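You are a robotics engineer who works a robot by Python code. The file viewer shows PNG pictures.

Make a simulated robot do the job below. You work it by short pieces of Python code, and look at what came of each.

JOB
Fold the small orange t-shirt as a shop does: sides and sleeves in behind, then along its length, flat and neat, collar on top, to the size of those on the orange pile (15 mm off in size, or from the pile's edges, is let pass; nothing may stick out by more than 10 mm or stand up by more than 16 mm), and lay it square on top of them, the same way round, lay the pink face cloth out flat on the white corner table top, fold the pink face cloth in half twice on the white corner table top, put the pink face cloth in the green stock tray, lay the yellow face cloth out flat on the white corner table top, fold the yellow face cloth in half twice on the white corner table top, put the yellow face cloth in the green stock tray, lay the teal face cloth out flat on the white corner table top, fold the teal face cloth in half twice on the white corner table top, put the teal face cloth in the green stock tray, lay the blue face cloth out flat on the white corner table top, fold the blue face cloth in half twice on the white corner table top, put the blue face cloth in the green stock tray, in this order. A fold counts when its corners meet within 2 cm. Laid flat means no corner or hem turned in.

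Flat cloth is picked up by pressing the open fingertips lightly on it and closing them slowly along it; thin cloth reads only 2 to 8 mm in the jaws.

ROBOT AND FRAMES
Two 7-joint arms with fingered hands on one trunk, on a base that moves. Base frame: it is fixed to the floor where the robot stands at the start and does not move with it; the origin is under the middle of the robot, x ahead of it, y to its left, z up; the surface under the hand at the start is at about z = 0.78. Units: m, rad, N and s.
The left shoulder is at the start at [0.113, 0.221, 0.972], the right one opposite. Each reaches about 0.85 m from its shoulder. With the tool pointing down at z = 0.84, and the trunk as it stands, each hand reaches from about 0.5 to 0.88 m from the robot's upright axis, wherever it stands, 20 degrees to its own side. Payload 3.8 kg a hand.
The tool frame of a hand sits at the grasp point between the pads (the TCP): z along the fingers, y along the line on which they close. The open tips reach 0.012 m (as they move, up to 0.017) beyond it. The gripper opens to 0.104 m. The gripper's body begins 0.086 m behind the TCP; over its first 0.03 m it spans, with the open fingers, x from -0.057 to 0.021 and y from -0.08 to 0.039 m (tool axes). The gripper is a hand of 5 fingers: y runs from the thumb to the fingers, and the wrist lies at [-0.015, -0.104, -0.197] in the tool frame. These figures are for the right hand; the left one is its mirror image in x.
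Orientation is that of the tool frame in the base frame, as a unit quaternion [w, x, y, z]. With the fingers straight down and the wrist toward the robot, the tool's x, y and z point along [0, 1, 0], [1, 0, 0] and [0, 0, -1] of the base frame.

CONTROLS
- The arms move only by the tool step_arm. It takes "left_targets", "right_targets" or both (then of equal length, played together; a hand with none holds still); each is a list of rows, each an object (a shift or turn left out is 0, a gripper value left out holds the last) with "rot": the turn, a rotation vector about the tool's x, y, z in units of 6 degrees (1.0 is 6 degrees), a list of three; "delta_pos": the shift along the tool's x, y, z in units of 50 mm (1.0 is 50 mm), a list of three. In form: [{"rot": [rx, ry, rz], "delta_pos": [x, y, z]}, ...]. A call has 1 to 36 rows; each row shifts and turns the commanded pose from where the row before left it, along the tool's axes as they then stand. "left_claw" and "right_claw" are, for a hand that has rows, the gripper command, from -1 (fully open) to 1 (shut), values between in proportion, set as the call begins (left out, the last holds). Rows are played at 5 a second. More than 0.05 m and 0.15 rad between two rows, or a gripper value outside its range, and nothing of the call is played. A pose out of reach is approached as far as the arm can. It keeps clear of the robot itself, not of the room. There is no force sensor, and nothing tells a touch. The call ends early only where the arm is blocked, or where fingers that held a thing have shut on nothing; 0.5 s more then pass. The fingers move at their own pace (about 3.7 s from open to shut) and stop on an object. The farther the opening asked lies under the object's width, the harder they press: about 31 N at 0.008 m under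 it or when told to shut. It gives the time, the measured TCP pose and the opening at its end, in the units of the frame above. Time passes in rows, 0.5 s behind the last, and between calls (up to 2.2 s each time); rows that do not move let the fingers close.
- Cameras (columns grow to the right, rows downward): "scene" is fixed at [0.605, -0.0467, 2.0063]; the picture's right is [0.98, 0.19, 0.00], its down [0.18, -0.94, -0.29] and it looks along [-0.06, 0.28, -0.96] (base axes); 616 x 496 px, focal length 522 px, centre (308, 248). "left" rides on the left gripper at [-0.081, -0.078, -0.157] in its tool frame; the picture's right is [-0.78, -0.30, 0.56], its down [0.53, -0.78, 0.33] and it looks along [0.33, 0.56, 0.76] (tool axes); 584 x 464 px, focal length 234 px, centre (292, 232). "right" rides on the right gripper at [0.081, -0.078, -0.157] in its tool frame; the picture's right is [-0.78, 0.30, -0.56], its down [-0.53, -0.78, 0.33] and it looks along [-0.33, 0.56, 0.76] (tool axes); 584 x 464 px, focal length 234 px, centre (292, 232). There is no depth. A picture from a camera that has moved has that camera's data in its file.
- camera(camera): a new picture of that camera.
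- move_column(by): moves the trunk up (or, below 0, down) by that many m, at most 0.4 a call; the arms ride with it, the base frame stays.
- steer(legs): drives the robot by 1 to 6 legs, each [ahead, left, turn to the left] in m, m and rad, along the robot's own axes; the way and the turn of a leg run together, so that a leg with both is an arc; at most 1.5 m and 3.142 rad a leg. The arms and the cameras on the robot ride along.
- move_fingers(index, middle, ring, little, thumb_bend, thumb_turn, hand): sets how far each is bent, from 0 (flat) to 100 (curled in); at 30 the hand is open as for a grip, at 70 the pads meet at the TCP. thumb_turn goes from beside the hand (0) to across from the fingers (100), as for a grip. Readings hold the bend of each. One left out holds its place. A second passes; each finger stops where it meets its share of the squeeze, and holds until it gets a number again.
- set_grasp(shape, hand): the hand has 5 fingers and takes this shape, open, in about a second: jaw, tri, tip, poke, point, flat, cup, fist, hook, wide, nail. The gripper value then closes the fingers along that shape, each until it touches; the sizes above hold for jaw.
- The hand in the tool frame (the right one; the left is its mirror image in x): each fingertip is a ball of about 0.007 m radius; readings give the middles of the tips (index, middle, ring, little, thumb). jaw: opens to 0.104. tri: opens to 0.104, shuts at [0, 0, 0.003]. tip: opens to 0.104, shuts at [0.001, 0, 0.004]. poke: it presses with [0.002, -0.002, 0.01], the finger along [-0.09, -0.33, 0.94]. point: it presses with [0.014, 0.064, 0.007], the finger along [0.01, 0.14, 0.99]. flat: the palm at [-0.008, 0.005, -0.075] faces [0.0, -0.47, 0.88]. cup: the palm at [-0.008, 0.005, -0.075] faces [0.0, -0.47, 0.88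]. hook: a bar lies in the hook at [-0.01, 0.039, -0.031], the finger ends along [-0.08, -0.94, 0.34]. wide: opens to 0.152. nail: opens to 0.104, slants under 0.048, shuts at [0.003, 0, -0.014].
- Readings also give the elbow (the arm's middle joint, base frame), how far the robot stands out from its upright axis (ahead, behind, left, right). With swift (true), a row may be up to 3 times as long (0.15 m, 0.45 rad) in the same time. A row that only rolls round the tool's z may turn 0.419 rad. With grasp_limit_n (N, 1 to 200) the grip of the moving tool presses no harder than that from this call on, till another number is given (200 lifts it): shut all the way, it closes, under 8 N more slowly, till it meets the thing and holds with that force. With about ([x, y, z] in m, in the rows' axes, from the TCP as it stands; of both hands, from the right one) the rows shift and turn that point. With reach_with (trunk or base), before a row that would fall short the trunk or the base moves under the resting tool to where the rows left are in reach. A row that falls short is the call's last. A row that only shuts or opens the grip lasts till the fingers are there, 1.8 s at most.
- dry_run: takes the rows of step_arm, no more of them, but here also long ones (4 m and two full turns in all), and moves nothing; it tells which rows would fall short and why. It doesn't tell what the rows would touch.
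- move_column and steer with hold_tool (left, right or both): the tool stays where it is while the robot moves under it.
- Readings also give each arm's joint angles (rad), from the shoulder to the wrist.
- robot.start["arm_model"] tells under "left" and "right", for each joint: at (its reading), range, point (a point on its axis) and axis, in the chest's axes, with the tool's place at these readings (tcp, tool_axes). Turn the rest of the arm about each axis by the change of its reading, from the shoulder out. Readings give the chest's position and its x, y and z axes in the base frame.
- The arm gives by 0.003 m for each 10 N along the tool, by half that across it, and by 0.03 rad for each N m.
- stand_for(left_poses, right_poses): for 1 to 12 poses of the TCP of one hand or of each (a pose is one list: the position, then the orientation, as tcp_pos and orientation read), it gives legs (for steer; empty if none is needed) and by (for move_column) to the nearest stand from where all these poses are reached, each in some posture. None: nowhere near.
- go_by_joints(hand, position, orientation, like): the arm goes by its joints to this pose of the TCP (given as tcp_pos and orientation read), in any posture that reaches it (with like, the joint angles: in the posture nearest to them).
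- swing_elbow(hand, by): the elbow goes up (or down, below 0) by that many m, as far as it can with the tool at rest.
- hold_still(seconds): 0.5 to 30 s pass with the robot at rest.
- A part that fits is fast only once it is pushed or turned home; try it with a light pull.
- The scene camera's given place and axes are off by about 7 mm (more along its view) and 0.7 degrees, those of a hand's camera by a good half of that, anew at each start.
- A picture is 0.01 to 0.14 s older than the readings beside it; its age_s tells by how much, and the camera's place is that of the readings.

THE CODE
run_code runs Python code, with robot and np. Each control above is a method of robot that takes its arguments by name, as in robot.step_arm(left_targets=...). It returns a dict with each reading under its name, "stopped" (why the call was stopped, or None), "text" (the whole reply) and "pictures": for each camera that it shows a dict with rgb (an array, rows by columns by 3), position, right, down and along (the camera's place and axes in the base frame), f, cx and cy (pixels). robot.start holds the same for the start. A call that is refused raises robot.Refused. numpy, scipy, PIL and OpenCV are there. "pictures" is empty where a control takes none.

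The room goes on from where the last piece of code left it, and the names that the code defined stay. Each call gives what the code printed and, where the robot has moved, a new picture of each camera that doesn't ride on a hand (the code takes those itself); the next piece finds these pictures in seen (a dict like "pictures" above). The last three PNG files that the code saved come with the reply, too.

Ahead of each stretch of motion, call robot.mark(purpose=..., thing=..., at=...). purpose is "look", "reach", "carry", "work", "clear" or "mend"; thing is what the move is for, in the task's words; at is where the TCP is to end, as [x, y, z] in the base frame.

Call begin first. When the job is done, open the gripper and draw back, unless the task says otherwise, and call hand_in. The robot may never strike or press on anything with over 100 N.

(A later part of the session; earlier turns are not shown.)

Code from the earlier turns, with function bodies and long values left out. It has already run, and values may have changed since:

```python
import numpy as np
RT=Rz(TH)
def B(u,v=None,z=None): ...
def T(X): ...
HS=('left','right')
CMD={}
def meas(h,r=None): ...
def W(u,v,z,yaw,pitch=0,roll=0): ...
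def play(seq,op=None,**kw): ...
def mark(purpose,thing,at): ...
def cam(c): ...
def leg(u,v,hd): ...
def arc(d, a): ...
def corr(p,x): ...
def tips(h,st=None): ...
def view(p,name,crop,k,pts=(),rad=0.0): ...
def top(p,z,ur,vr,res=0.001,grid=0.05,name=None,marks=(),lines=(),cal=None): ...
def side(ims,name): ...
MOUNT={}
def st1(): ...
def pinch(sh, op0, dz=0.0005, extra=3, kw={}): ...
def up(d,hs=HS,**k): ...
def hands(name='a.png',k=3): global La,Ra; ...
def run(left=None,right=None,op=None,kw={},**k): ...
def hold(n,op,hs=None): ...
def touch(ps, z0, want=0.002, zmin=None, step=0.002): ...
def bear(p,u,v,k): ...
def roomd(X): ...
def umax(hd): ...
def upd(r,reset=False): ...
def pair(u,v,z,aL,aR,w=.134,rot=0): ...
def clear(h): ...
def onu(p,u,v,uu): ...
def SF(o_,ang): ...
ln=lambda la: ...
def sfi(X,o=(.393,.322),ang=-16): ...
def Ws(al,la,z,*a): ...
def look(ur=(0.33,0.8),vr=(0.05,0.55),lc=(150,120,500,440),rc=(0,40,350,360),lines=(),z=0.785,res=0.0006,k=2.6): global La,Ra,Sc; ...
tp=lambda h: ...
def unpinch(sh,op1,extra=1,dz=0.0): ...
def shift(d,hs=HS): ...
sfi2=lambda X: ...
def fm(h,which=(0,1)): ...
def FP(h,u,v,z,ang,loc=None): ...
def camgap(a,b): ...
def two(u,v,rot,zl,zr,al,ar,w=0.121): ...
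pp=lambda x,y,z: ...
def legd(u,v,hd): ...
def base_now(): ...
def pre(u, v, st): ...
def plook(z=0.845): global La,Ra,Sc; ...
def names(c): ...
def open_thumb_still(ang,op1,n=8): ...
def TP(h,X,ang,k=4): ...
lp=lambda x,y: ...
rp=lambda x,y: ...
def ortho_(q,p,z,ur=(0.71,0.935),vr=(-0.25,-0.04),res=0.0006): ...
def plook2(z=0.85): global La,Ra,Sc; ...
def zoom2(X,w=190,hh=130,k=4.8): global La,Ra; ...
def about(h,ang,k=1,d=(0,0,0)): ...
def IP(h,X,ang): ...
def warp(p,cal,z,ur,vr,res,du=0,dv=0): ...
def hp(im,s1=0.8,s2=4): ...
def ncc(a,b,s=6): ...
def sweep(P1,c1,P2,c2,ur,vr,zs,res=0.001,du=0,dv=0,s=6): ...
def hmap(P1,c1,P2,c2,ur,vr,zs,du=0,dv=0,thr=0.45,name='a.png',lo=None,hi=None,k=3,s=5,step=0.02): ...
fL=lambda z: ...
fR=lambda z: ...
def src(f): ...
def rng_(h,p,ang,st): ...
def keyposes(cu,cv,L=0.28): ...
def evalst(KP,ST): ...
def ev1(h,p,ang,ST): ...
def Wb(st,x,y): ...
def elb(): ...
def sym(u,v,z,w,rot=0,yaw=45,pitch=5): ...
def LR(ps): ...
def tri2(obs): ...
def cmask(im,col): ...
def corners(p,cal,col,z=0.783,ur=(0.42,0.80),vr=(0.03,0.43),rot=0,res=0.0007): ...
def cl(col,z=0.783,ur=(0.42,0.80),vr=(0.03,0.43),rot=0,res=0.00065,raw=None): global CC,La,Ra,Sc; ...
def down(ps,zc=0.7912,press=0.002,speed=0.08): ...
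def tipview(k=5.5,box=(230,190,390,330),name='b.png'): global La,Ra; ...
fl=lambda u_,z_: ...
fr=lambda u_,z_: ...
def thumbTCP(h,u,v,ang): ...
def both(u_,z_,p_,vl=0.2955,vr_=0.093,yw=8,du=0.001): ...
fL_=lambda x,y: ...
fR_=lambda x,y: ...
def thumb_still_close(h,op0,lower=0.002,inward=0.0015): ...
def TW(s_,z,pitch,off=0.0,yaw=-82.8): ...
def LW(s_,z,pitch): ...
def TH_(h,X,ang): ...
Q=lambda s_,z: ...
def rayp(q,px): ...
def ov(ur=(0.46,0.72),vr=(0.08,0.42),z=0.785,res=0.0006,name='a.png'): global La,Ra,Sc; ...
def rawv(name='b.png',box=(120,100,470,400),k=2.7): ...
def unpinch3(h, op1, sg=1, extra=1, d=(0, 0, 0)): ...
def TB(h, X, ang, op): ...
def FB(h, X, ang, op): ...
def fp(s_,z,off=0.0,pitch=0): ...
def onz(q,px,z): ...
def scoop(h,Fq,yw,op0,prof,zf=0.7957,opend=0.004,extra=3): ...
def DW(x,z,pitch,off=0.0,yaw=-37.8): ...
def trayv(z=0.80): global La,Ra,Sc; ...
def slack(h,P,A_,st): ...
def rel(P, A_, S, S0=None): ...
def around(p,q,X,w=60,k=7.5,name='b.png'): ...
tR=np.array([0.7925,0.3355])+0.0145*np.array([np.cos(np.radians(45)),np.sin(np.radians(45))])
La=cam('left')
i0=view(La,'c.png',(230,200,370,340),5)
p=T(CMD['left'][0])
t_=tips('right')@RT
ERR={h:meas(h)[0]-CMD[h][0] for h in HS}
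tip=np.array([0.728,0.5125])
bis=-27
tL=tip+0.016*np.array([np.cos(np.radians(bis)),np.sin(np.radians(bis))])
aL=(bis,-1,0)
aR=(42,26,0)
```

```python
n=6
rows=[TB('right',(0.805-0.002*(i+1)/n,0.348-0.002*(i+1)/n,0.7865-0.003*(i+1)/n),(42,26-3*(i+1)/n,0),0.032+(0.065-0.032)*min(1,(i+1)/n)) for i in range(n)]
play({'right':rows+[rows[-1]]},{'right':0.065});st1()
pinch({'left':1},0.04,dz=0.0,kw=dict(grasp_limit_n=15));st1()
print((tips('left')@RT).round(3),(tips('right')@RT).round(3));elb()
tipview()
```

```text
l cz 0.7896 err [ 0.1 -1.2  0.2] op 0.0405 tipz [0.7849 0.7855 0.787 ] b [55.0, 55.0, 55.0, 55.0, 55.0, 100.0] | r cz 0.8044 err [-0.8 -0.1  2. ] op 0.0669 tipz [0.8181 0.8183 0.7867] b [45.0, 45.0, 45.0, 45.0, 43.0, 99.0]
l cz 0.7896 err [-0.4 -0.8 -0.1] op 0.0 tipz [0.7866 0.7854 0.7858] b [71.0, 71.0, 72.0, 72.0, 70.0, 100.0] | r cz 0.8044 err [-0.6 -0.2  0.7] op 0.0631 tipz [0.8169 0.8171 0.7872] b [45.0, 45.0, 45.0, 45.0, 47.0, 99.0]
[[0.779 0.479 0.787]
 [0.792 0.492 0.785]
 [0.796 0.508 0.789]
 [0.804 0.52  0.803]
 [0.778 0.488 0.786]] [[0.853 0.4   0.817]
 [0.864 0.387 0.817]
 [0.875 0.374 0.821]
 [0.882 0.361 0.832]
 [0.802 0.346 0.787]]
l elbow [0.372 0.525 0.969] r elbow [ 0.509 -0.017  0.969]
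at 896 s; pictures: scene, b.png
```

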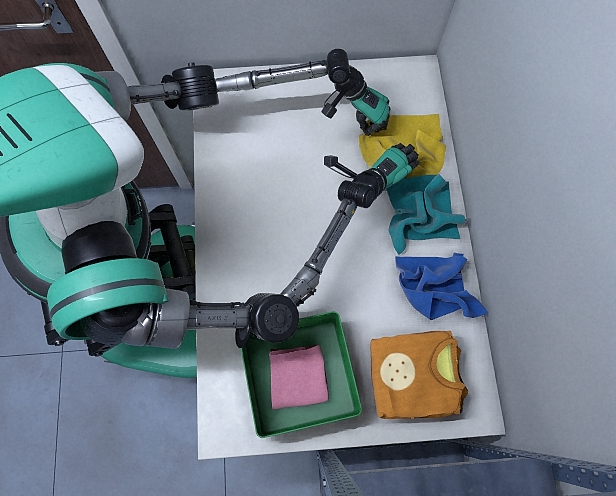

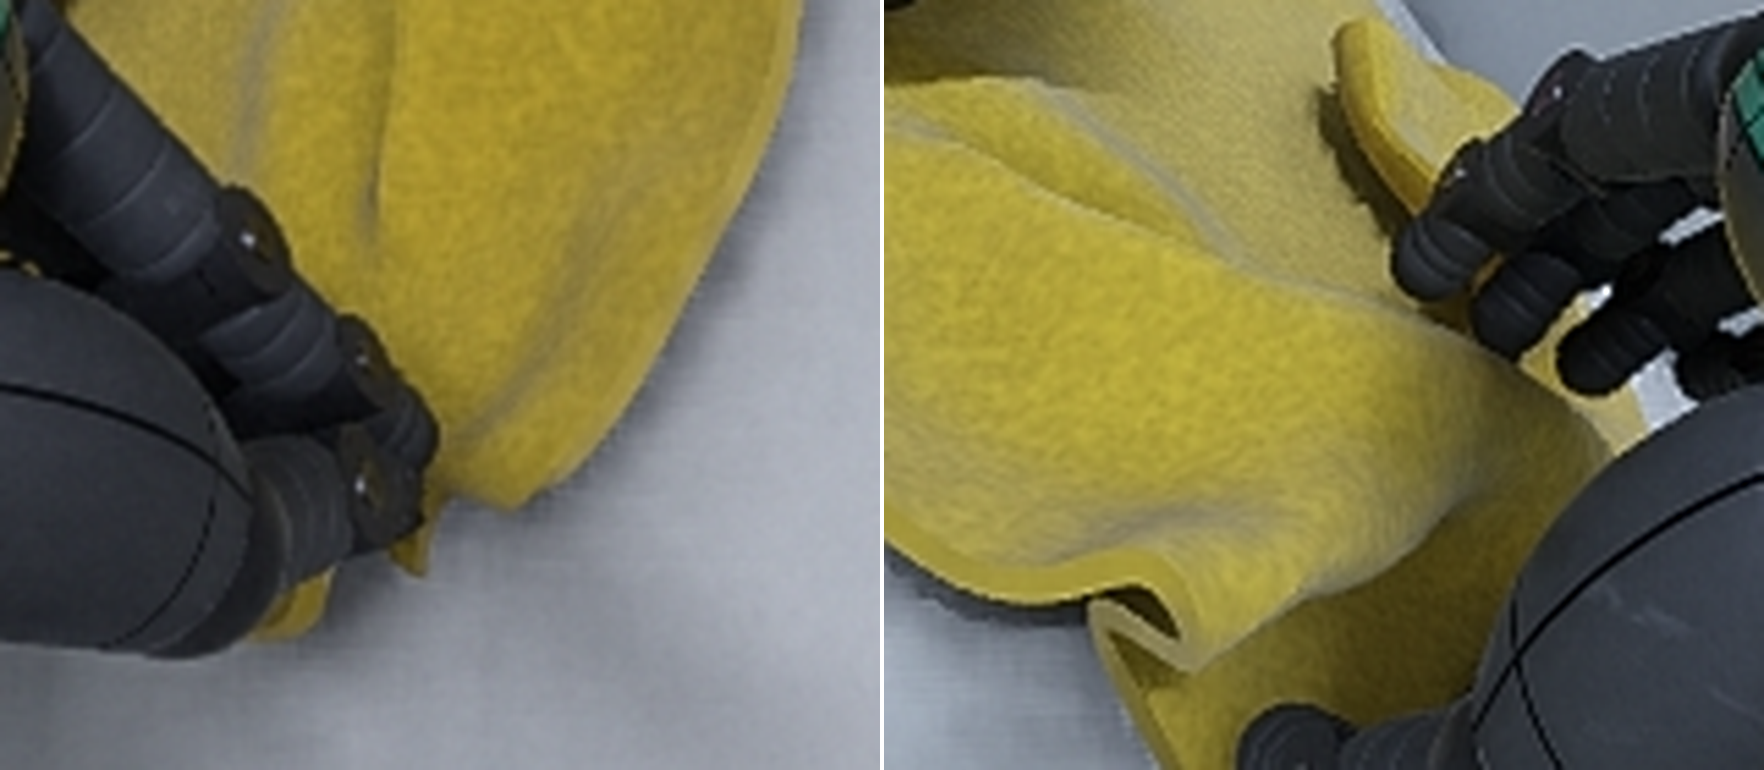

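```python
run(**shift([[0,0,0.022]],['left']),speed=0.06);st1()
ov(ur=(0.70,0.92),vr=(0.33,0.58),z=0.783,res=0.00042);tipview()
```

```text
l cz 0.8116 err [-0.5 -0.3 -2.7] op 0.0 tipz [0.806  0.8063 0.8073] b [71.0, 71.0, 72.0, 72.0, 70.0, 100.0] | r cz 0.8044 err [ 0.3 -0.3 -1.5] op 0.0495 tipz [0.8107 0.8127 0.7895] b [52.0, 49.0, 52.0, 52.0, 53.0, 100.0]
at 898 s; pictures: scene, a.png, b.png
```

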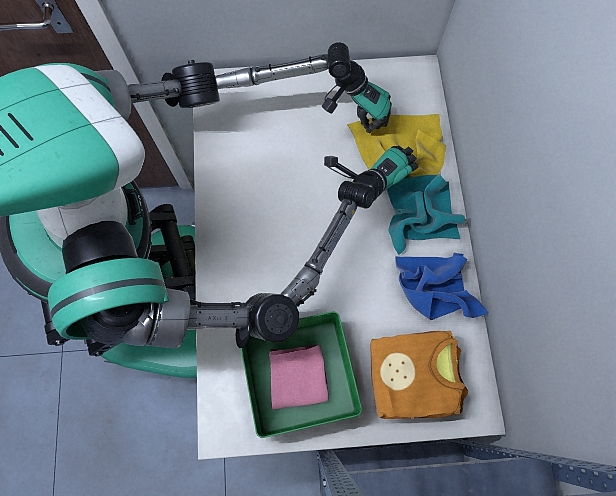

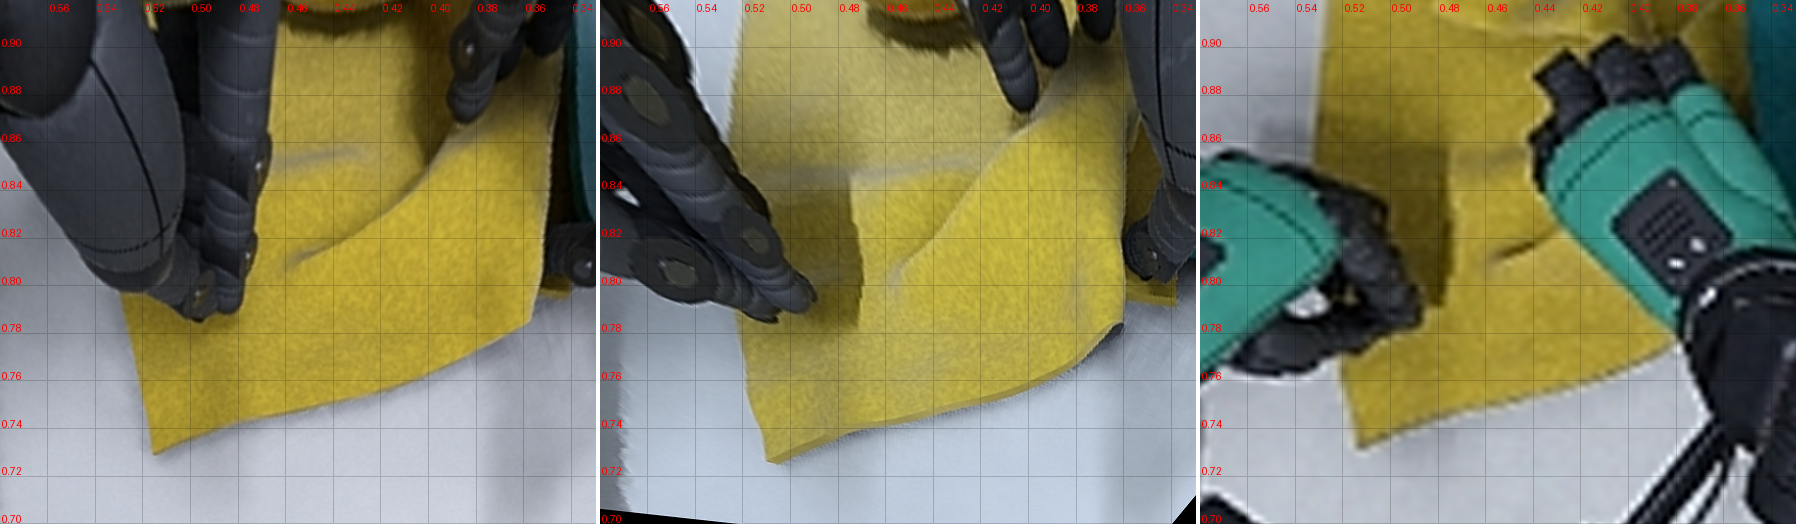

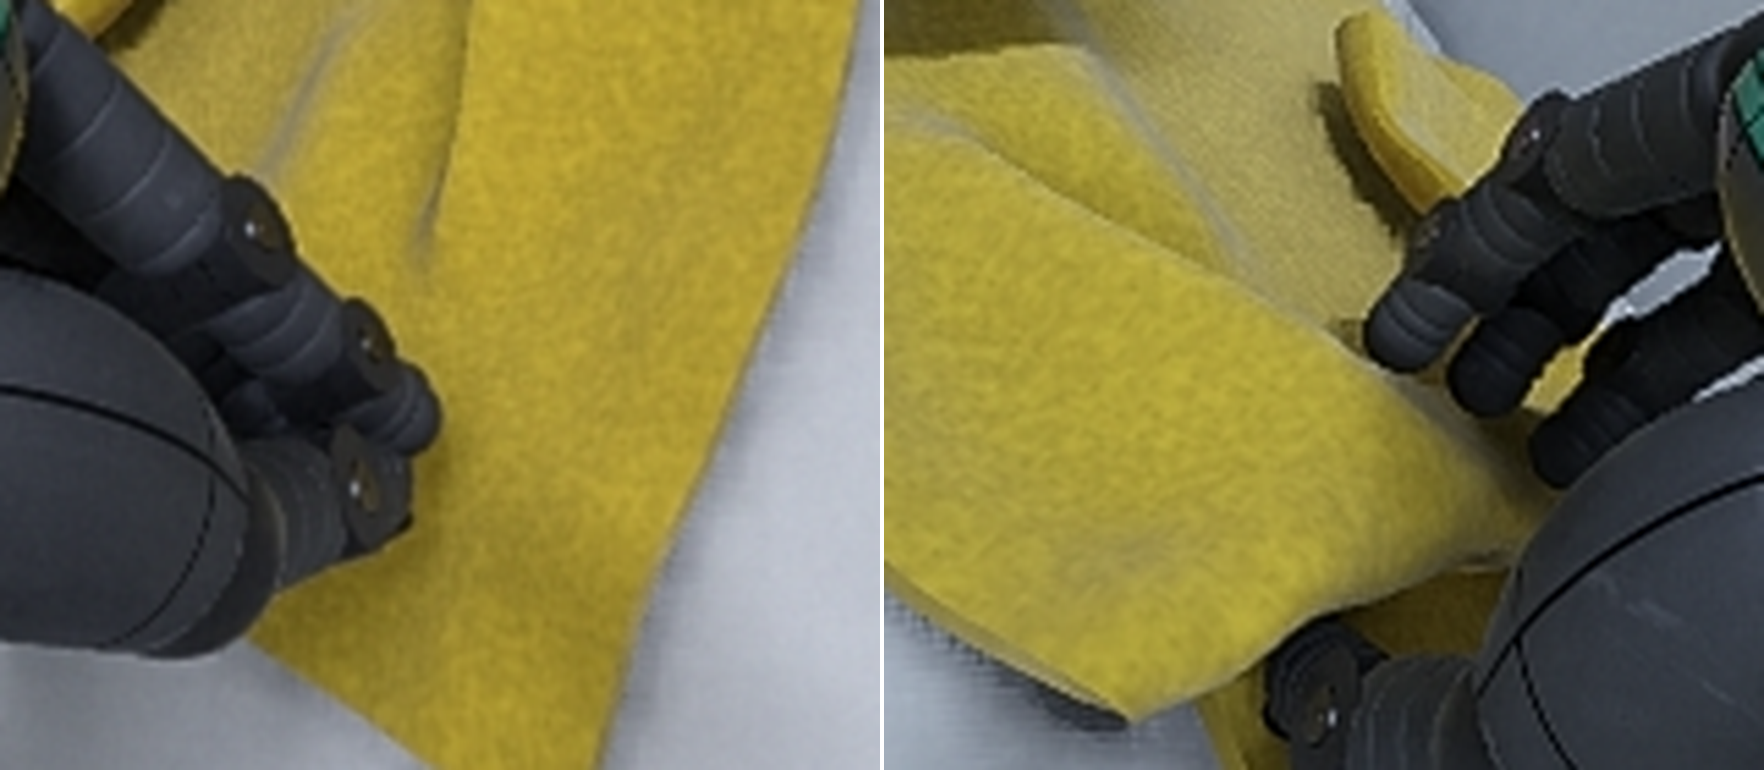

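```python
ERR={'left':meas('left')[0]-CMD['left'][0],'right':B(np.array([-0.0003,-0.0005,-0.0011]))}
aL=(-68,-1,0);tL=np.array([0.7465,0.504])
print(rng_('left',(0.757,0.478,0.79),aL,(0.129,0.187,15,0.11)))
mark('mend','yellow face cloth',TB('left',(tL[0],tL[1],0.784),aL,0.045))
run(left=[W(0.772,0.484,0.822,-45,0,0),TB('left',(tL[0],tL[1],0.812),aL,0.045),TB('left',(tL[0],tL[1],0.799),aL,0.045)],
    right=[TB('right',(0.802,0.345,0.805),(42,18,0),0.05),TB('right',(0.80,0.338,0.83),(40,10,0),0.045),TB('right',(0.80,0.335,0.84),(38,6,0),0.045)],speed=0.05,op={'left':0.045,'right':0.045})
st1();ERR['left']=meas('left')[0]-CMD['left'][0]
run(left=[TB('left',(tL[0],tL[1],0.7835),aL,0.045)],speed=0.04);st1();elb()
print((tips('left')@RT).round(3))
La=cam('left');i0=view(La,'b.png',(230,190,370,330),6)
pinch({'left':1},0.045,dz=0.0,kw=dict(grasp_limit_n=15));st1()
La=cam('left');side([i0,view(La,'b.png',(230,190,370,330),6)],'b.png')
```

```text
l (0.757, 0.478, 0.79) (-68, -1, 0) slack 0.000 n 84 bestsc 0.00 elb u 0.42..0.42 v 0.48..0.50 z 1.04..1.06 clear 0.09..0.09
l cz 0.8057 err [-4.1 -0.8 -2.8] op 0.0435 tipz [0.7984 0.7981 0.8007] b [52.0, 53.0, 53.0, 53.0, 54.0, 100.0] | r cz 0.8487 err [ 0.2 -0.1 -0.8] op 0.0445 tipz [0.8473 0.8469 0.8421] b [53.0, 53.0, 52.0, 52.0, 53.0, 100.0]
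Traceback (most recent call last):
  File "code381", line 8, in <module>
    run(left=[TB('left',(tL[0],tL[1],0.7835),aL,0.045)],speed=0.04);st1();elb()
    ~~~^^^^^^^^^^^^^^^^^^^^^^^^^^^^^^^^^^^^^^^^^^^^^^^^^^^^^^^^^^^^
  File "code29", line 6, in run
    if 'every row is in reach' not in t: raise Exception('DRY %d: '%N+t.split('fingertips')[0])
                                         ^^^^^^^^^^^^^^^^^^^^^^^^^^^^^^^^^^^^^^^^^^^^^^^^^^^^^^
Exception: DRY 3: left hand would fall short: row 1, 3 (row 1: the arm is stretched; short by 0.006 m and 0.0 rad; the last pose is in reach with the trunk moved by -0.1 m; with reach_with the robot looks for a place from which the rows are in reach)
left
at 901 s; pictures: scene
```

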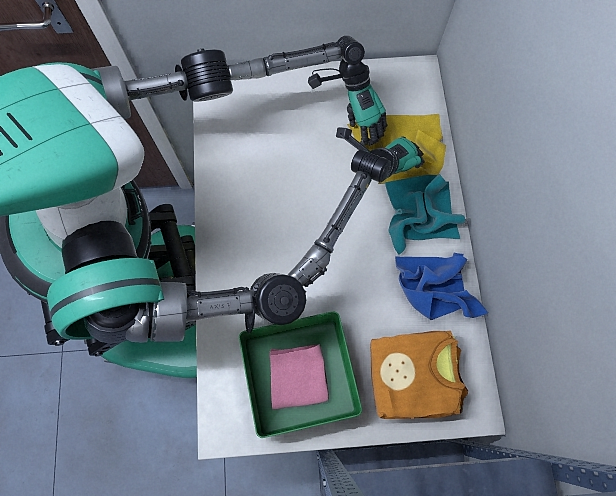

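```python
ERR['left']=B(np.array([-0.001,-0.0008,-0.0028]))
aL=(-59,-1,0);tL=np.array([0.7445,0.504])
run(left=[TB('left',(tL[0],tL[1],0.795),aL,0.044),TB('left',(tL[0],tL[1],0.7835),aL,0.044)],speed=0.04);st1();elb()
print((tips('left')@RT).round(3))
La=cam('left');i0=view(La,'b.png',(230,190,370,330),6)
pinch({'left':1},0.044,dz=0.0,kw=dict(grasp_limit_n=15));st1()
La=cam('left');side([i0,view(La,'b.png',(230,190,370,330),6)],'b.png')
```

```text
l cz 0.7903 err [-1.5 -0.2  0. ] op 0.0433 tipz [0.786  0.7855 0.7879] b [53.0, 53.0, 53.0, 53.0, 54.0, 100.0] | r cz 0.8487 err [-0.  -0.2 -0.5] op 0.0445 tipz [0.8476 0.8472 0.8424] b [53.0, 53.0, 52.0, 52.0, 53.0, 100.0]
l elbow [0.393 0.515 1.007] r elbow [0.528 0.009 1.017]
[[0.77  0.452 0.786]
 [0.784 0.461 0.786]
 [0.798 0.468 0.79 ]
 [0.812 0.476 0.802]
 [0.743 0.504 0.788]]
l cz 0.7903 err [-1.3  0.1 -0.1] op 0.0 tipz [0.7857 0.7862 0.7865] b [70.0, 71.0, 72.0, 72.0, 68.0, 100.0] | r cz 0.8487 err [-0.2 -0.  -0.7] op 0.0445 tipz [0.8475 0.847  0.8422] b [53.0, 53.0, 52.0, 52.0, 53.0, 100.0]
at 905 s; pictures: scene, b.png
```

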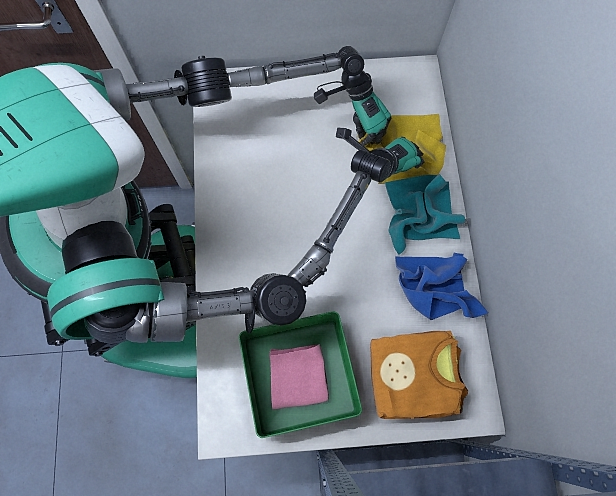

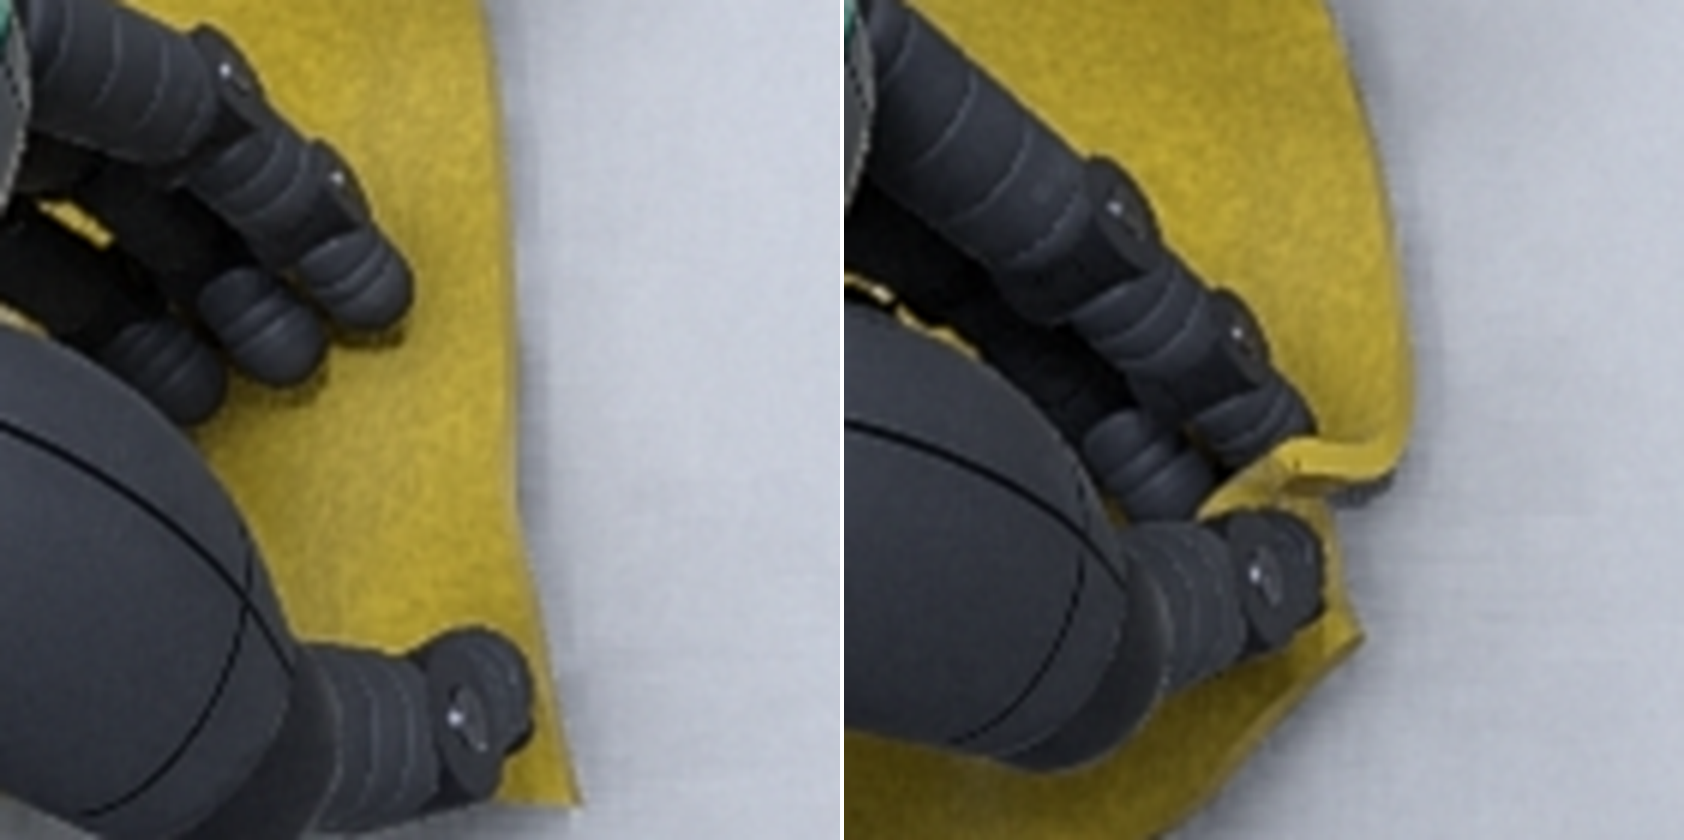

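```python
p=T(CMD['left'][0]);print(p)
mark('work','yellow face cloth',W(0.715,0.505,0.875,-55,5,0))
run(left=[W(p[0]-0.008,p[1]+0.006,0.825,-58,1,0),W(0.74,0.495,0.865,-56,4,0),W(0.725,0.505,0.88,-55,5,0)],speed=0.08);st1();elb()
ov(ur=(0.68,0.92),vr=(0.29,0.54),z=0.783,res=0.00042);rawv()
```

```text
[0.77129004 0.46187817 0.79028447]
l cz 0.8800 err [-3.1 -0.8 -2. ] op 0.0 tipz [0.8737 0.8736 0.8738] b [69.0, 70.0, 72.0, 72.0, 68.0, 100.0] | r cz 0.8487 err [ 0.1  0.1 -1. ] op 0.0445 tipz [0.8472 0.8467 0.8419] b [53.0, 53.0, 52.0, 52.0, 53.0, 100.0]
l elbow [0.349 0.569 0.971] r elbow [0.528 0.009 1.017]
at 907 s; pictures: scene, a.png, b.png
```

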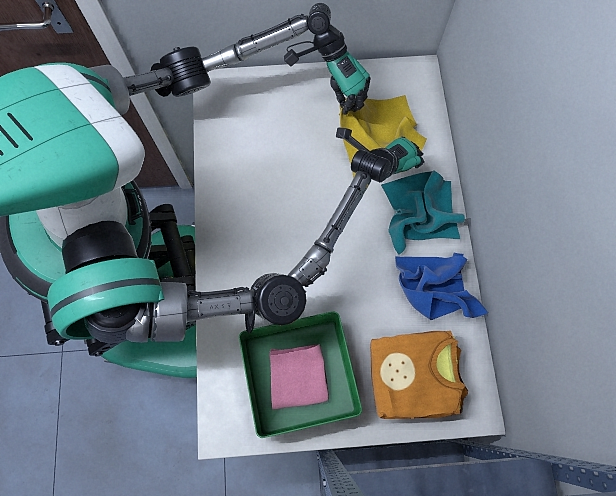

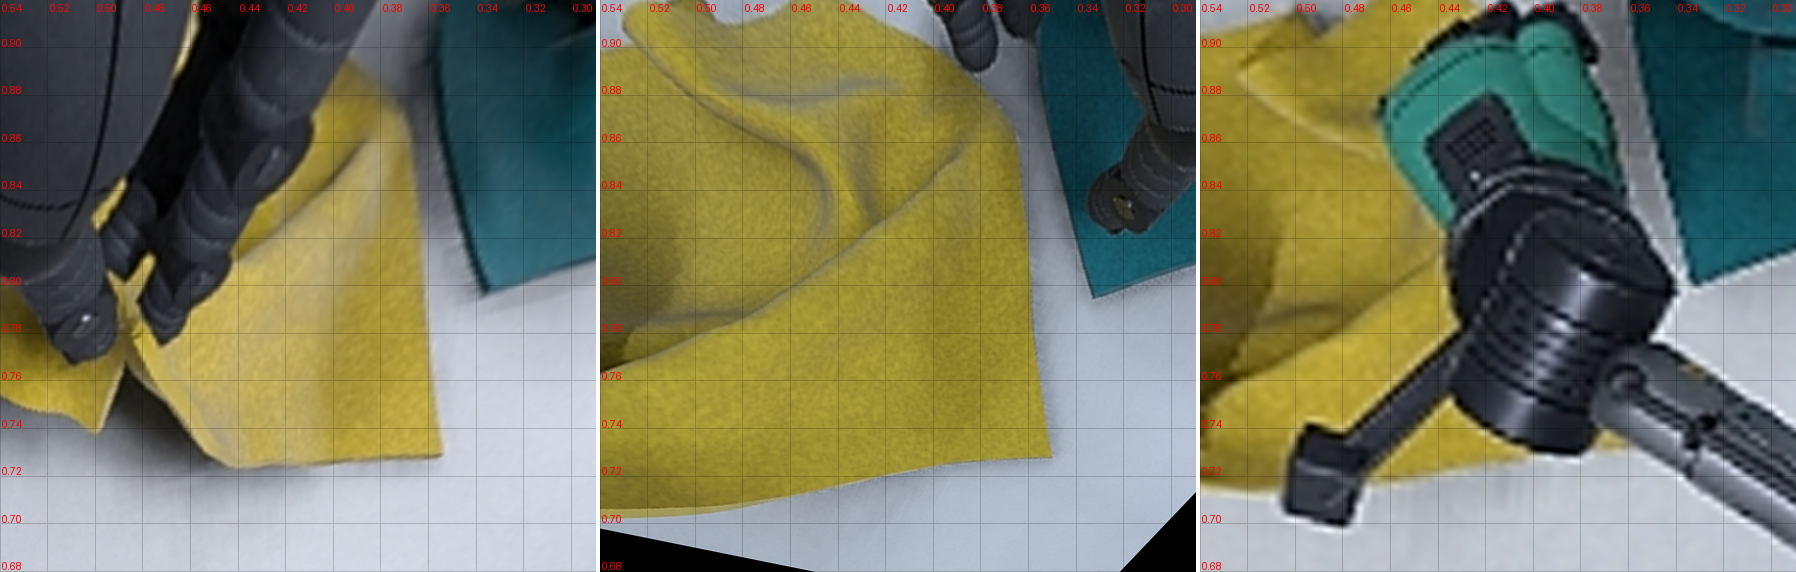

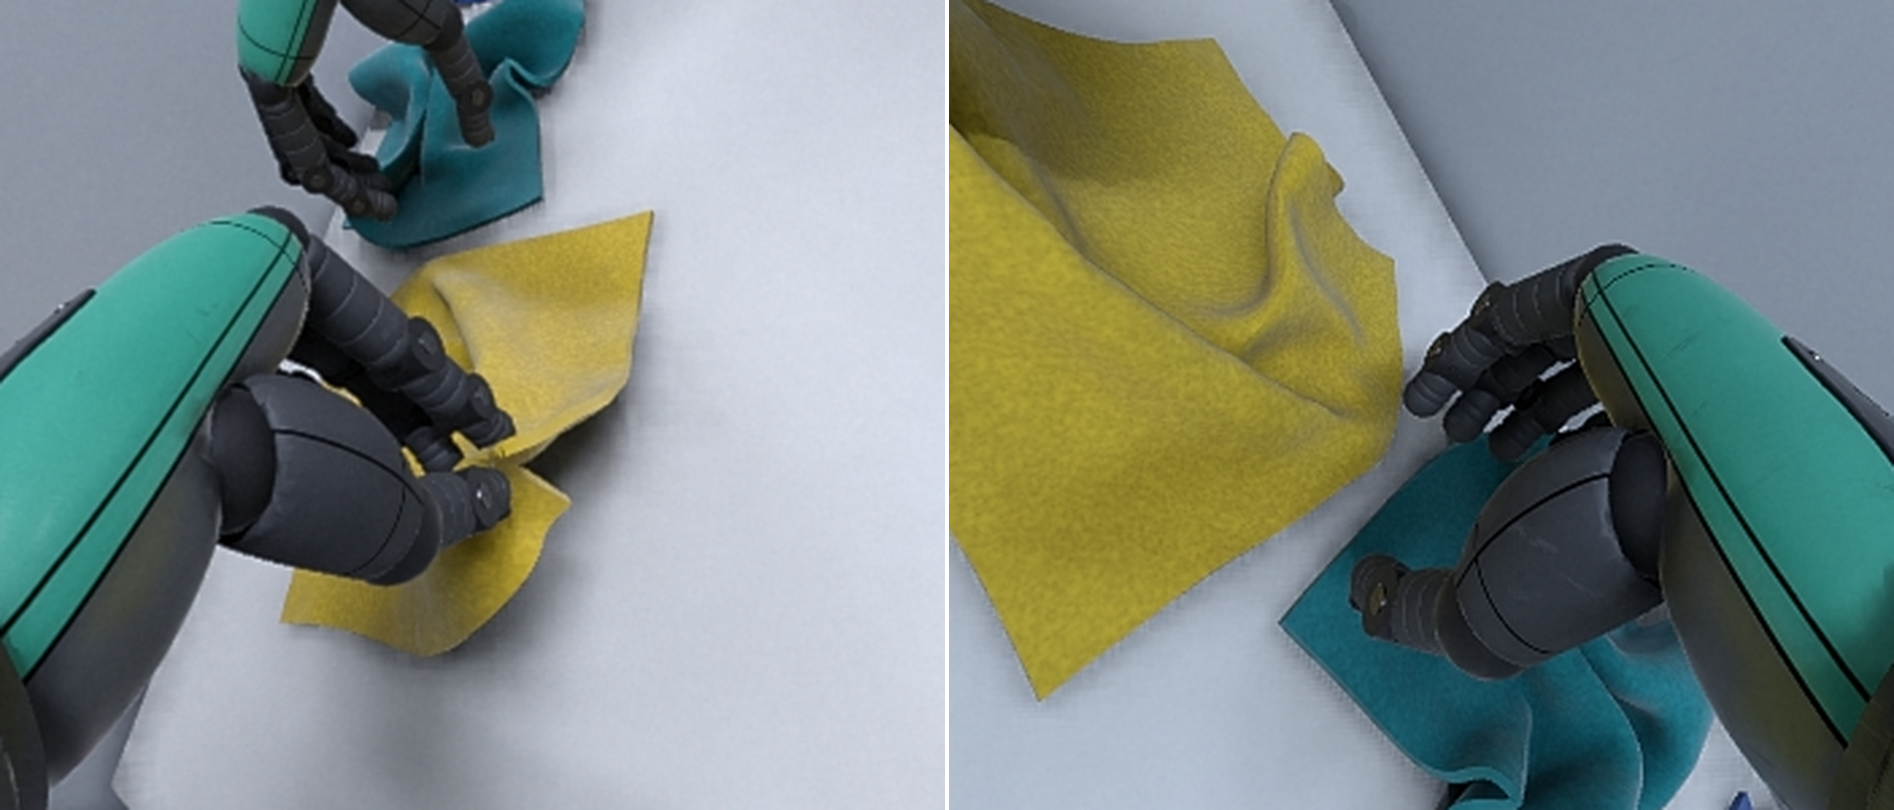

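```python
ERR={h:meas(h)[0]-CMD[h][0] for h in HS}
aR=(11,-1,0);tR=np.array([0.7415,0.370])
mark('reach','yellow face cloth',TB('right',(tR[0],tR[1],0.784),aR,0.045))
g=TB('right',(tR[0],tR[1],0.80),aR,0.045);print(camgap(CMD['left'],g))
run(right=[TB('right',(0.765,0.35,0.832),(22,2,0),0.045),TB('right',(tR[0],tR[1],0.815),aR,0.045),g],speed=0.08);st1();elb()
ERR={h:meas(h)[0]-CMD[h][0] for h in HS}
run(right=[TB('right',(tR[0],tR[1],0.7838),aR,0.045)],speed=0.04);st1();print((tips('right')@RT).round(3))
Ra=cam('right');i0=view(Ra,'b.png',(214,190,354,330),6)
pinch({'right':1},0.045,dz=0.0,kw=dict(grasp_limit_n=15));st1();elb()
Ra=cam('right');side([i0,view(Ra,'b.png',(214,190,354,330),6)],'b.png')
```

```text
0.13654505228492128
l cz 0.8800 err [-2.9 -1.5 -1.8] op 0.0 tipz [0.8739 0.8738 0.874 ] b [69.0, 70.0, 72.0, 72.0, 68.0, 100.0] | r cz 0.8050 err [-0.1 -0.2 -0.8] op 0.0445 tipz [0.8001 0.7997 0.802 ] b [53.0, 53.0, 52.0, 52.0, 53.0, 100.0]
l elbow [0.349 0.569 0.972] r elbow [0.517 0.052 1.004]
l cz 0.8800 err [-3.4 -1.6 -1.1] op 0.0 tipz [0.8746 0.8745 0.8747] b [69.0, 70.0, 72.0, 72.0, 68.0, 100.0] | r cz 0.7886 err [ 0.2 -0.1  1.2] op 0.0449 tipz [0.7859 0.7867 0.7874] b [53.0, 53.0, 52.0, 52.0, 53.0, 100.0]
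[[0.799 0.388 0.786]
 [0.802 0.371 0.787]
 [0.806 0.354 0.789]
 [0.811 0.34  0.802]
 [0.742 0.371 0.787]]
l cz 0.8800 err [-3.5 -1.7 -1.2] op 0.0 tipz [0.8745 0.8744 0.8746] b [69.0, 70.0, 72.0, 72.0, 68.0, 100.0] | r cz 0.7886 err [-0.5  0.2  1.7] op 0.0 tipz [0.7858 0.7865 0.7873] b [68.0, 70.0, 72.0, 72.0, 70.0, 100.0]
l elbow [0.349 0.569 0.972] r elbow [0.512 0.072 1.005]
at 912 s; pictures: scene, b.png
```

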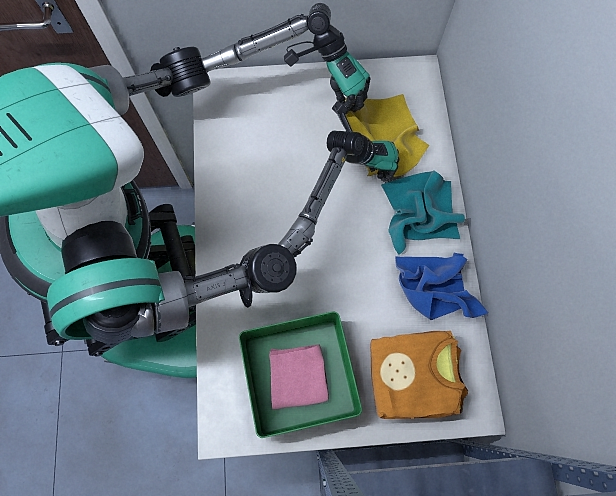

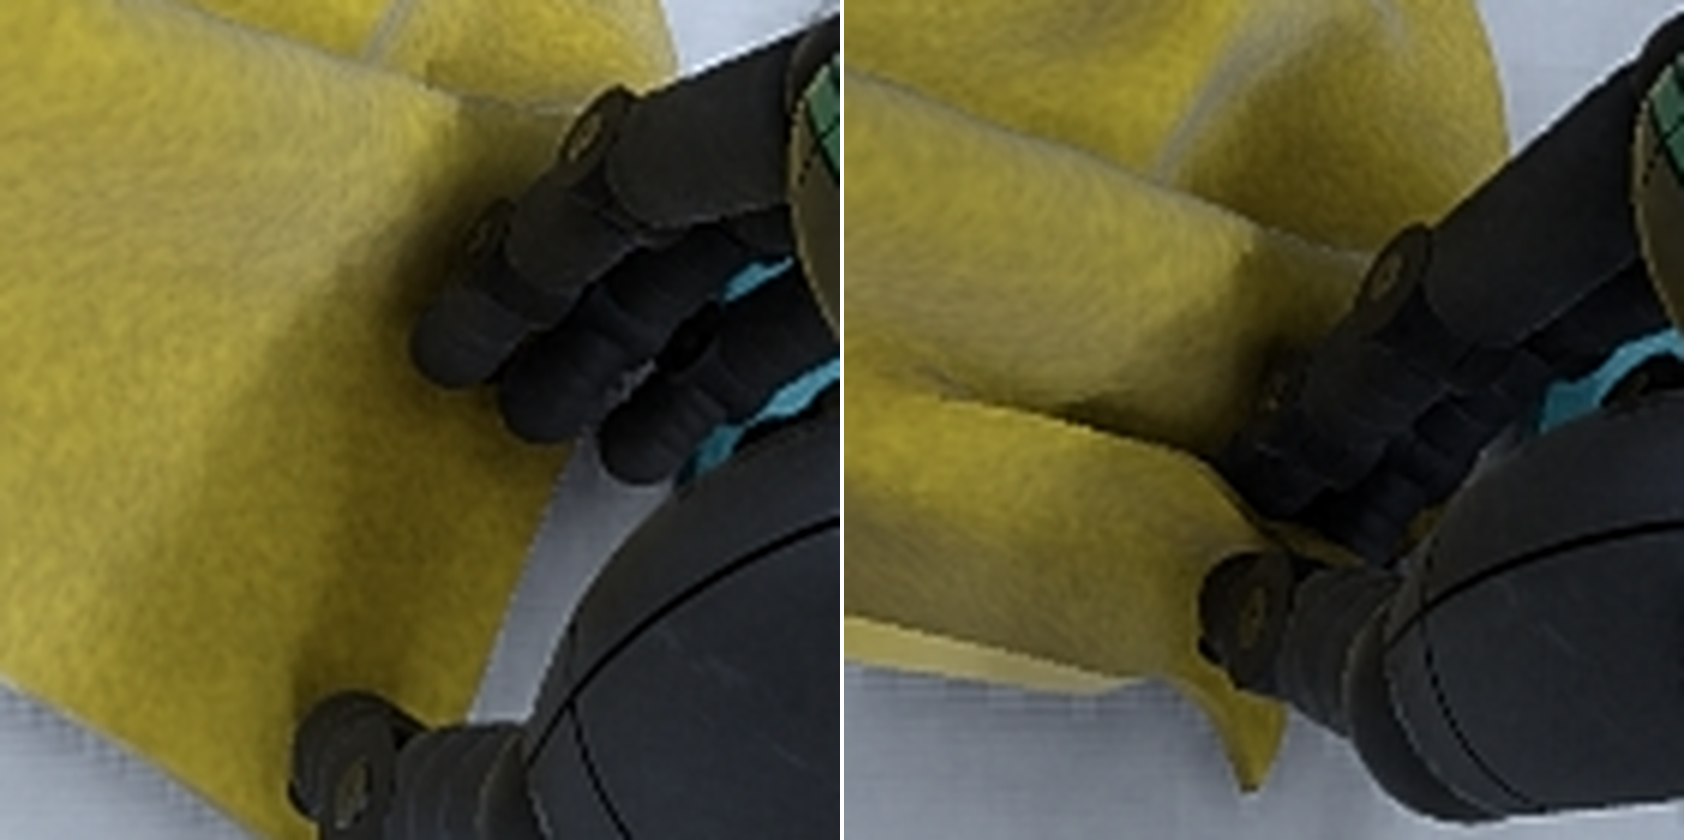

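```python
mark('carry','yellow face cloth',W(0.735,0.51,1.045,-32,12,0))
run(left=[W(0.727,0.508,0.90,-50,6,0),W(0.728,0.51,0.945,-40,9,0),W(0.725,0.512,0.99,-32,12,0)],
    right=[W(0.785,0.375,0.84,13,3,0),W(0.778,0.364,0.905,19,8,0),W(0.77,0.357,0.962,25,12,0)],speed=0.12)
elb()
r=upd(robot.move_column(by=0.06),True);elb();print(T(CMD['left'][0]),T(CMD['right'][0]),camgap(CMD['left'],CMD['right']))
La=cam('left');Ra=cam('right');rawv(box=(120,100,520,464),k=2.3)
```

```text
l elbow [0.333 0.591 0.976] r elbow [ 0.535 -0.015  1.05 ]
l elbow [0.324 0.577 1.047] r elbow [0.491 0.03  1.048]
[0.72179735 0.51057752 1.0459    ] [0.76980219 0.35737695 1.0198    ] 0.12477045207431497
at 916 s; pictures: scene, b.png
```

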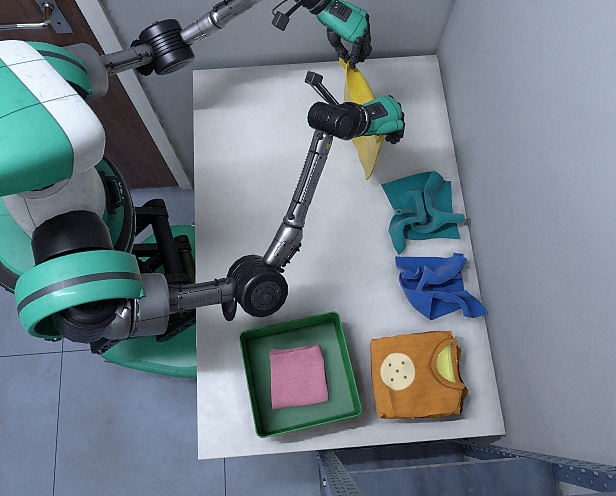

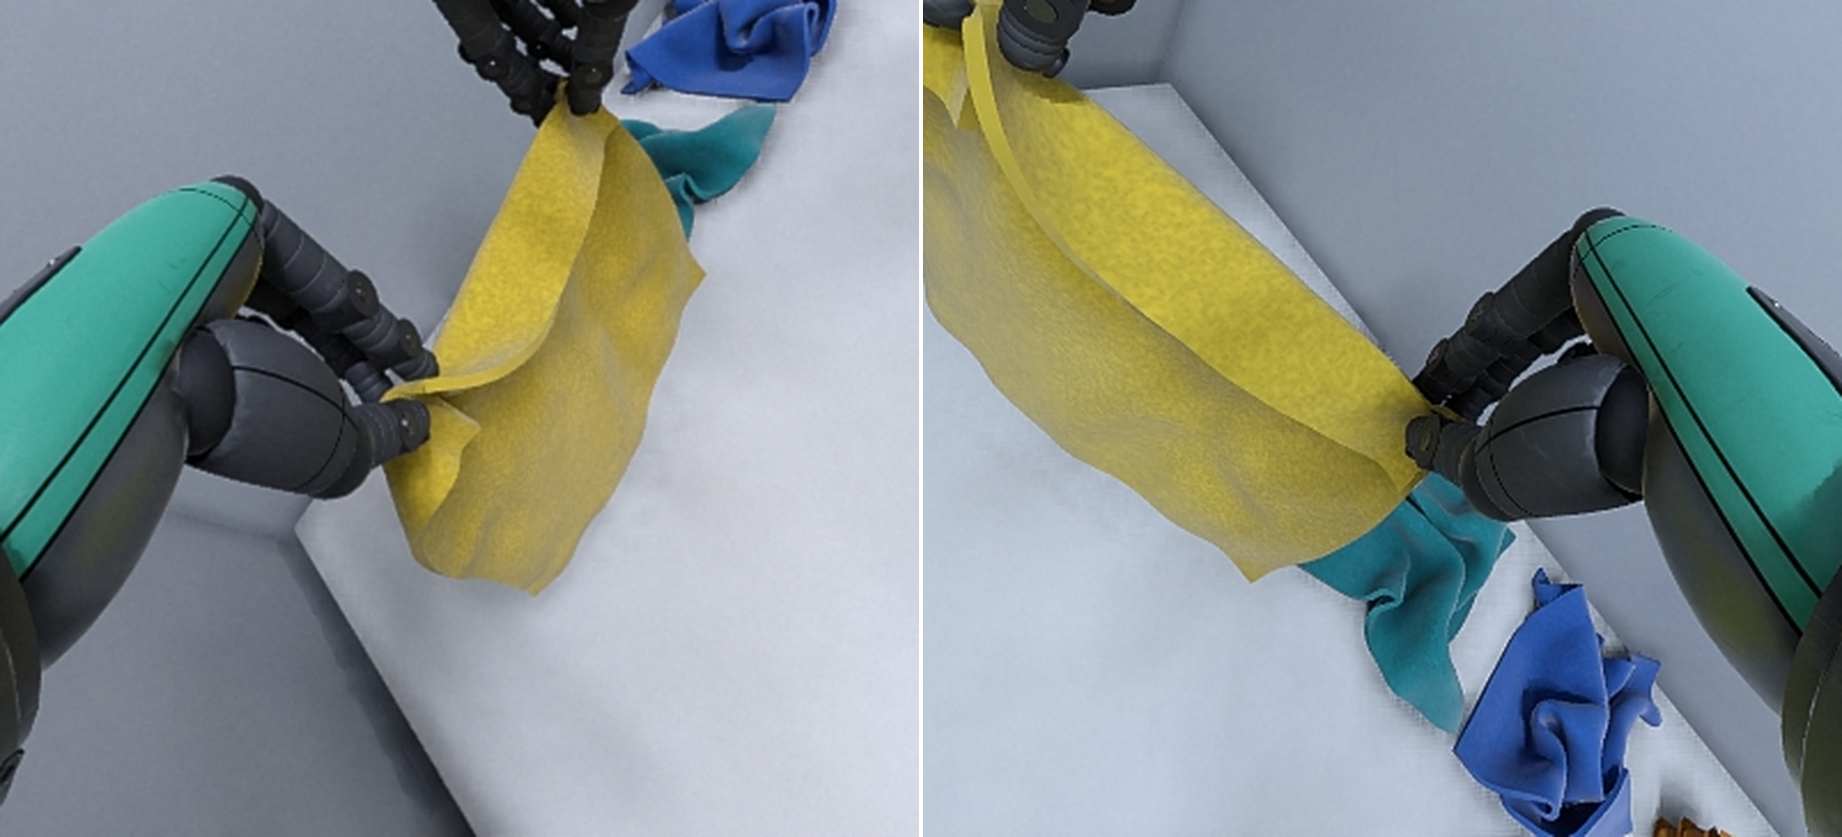

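```python
mark('carry','yellow face cloth',W(0.73,0.29,1.045,-45,12,0))
d,a=leg(0.055,0.11,0);print(d,a)
r=upd(robot.steer(legs=[arc(d,a)]),True);print(base_now());elb()
print(T(CMD['left'][0]),T(CMD['right'][0]))
La=cam('left');Ra=cam('right');Sc=cam('scene');rawv(box=(120,100,520,464),k=2.3)
```

```text
[-0.09108426 -0.05540647  0.        ] -0.2624739659408788
(np.float64(0.05411310559832051), np.float64(0.11242785154268943), np.float64(-0.030139531467771263))
l elbow [0.345 0.436 1.048] r elbow [ 0.365 -0.136  1.049]
[0.71185673 0.26967243 1.0472    ] [0.71858313 0.10944757 1.021     ]
at 919 s; pictures: scene, b.png
```

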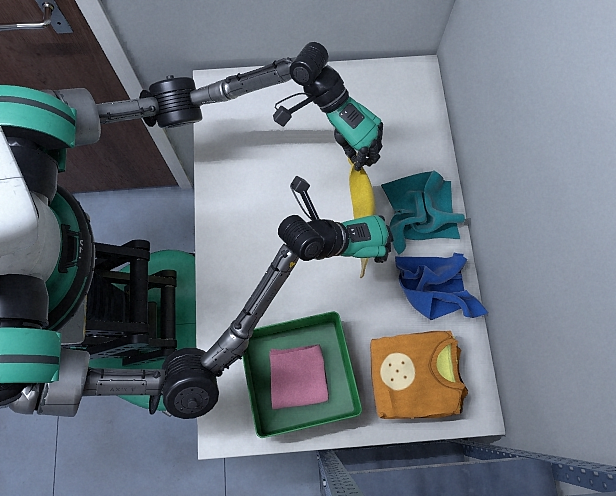

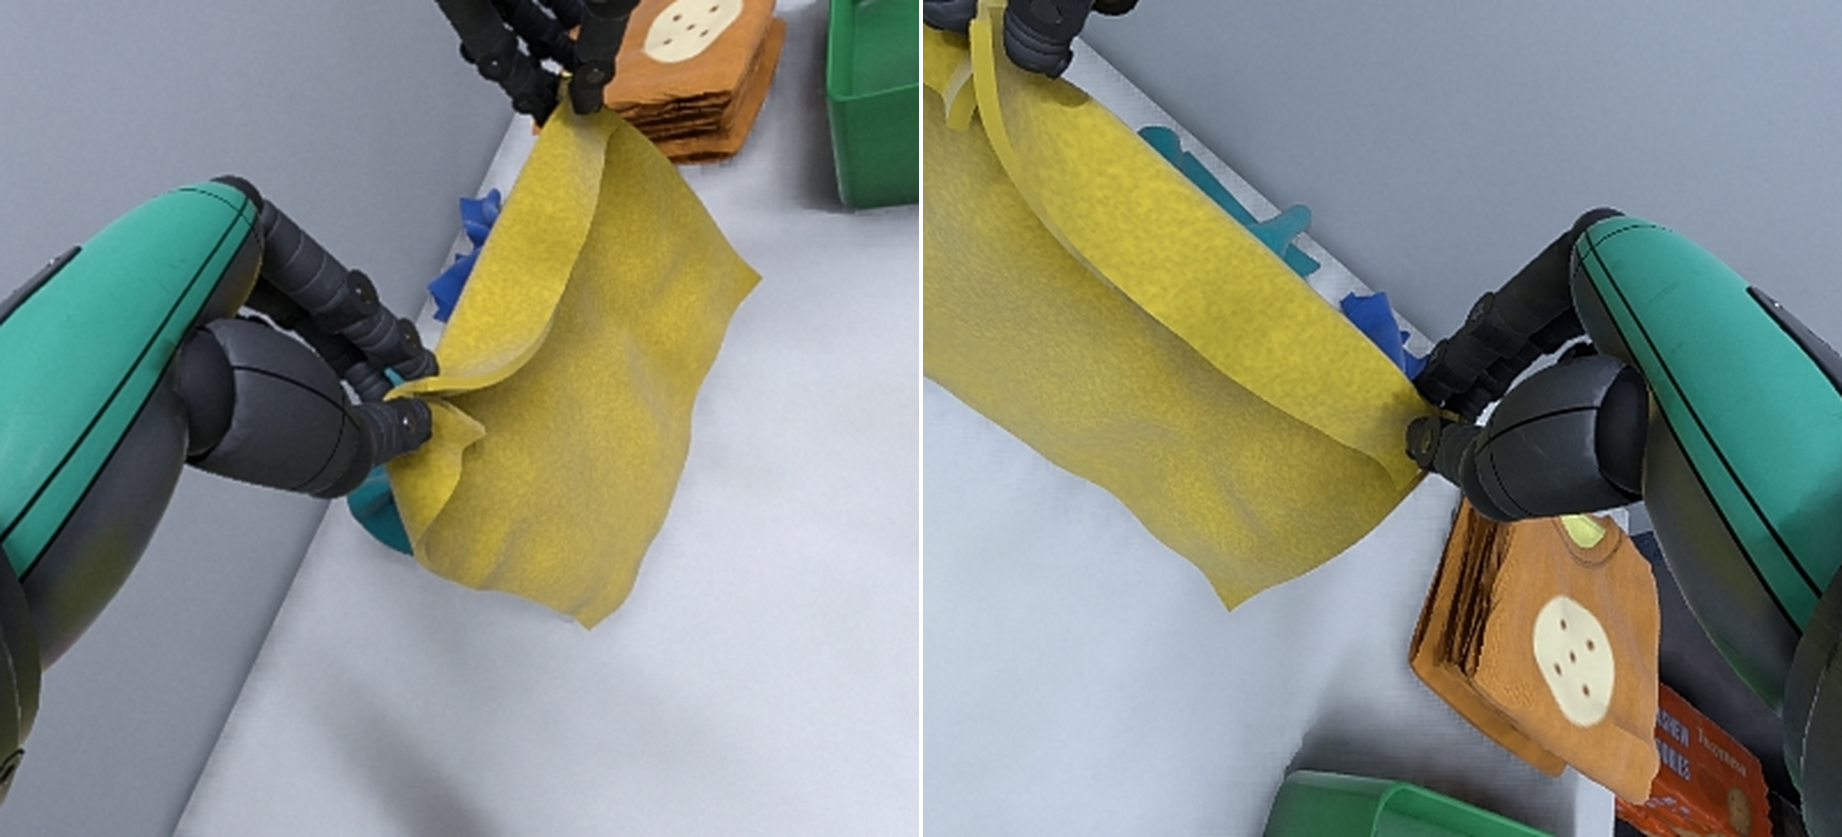

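```python
qL=corr(La,MOUNT['left']);qR=corr(Ra,MOUNT['right'])
print(tri2([(qL,120+762/2.3,100+278/2.3),(qR,64+(1230-923)/2.3,100+610/2.3)]).round(3))
mark('work','yellow face cloth',W(0.525,0.297,0.825,-75,0,0))
Lp=[(0.735,0.292,1.04,-47,14),(0.748,0.297,1.015,-47,16),(0.738,0.297,0.993,-48,16),(0.70,0.297,0.966,-52,14),(0.635,0.297,0.915,-60,10),(0.57,0.297,0.863,-68,5),(0.525,0.297,0.828,-75,0)]
Rp=[(0.738,0.133,1.008,10,14),(0.748,0.138,0.978,10,16),(0.742,0.138,0.955,10,16),(0.714,0.138,0.936,10,14),(0.664,0.138,0.898,10,9),(0.609,0.138,0.856,10,2),(0.568,0.138,0.828,10,-6)]
Lw=[W(*p,0) for p in Lp];Rw=[W(*p,0) for p in Rp];print([round(camgap(a,b),3) for a,b in zip(Lw,Rw)])
run(left=Lw,right=Rw,speed=0.11);st1();elb()
ov(ur=(0.44,0.78),vr=(0.07,0.43),z=0.783,res=0.0006);rawv(box=(120,100,520,464),k=2.3)
```

```text
[0.678 0.09  0.828]
[np.float64(0.132), np.float64(0.136), np.float64(0.139), np.float64(0.144), np.float64(0.152), np.float64(0.157), np.float64(0.159)]
l cz 0.8280 err [-0.3 -0.   0.9] op 0.0 tipz [0.8242 0.8244 0.8261] b [68.0, 70.0, 72.0, 72.0, 68.0, 100.0] | r cz 0.8280 err [-0.4  0.3  0. ] op 0.0 tipz [0.8226 0.8227 0.8256] b [68.0, 70.0, 72.0, 72.0, 70.0, 100.0]
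l elbow [0.205 0.501 0.953] r elbow [ 0.295 -0.146  0.954]
at 923 s; pictures: scene, a.png, b.png
```

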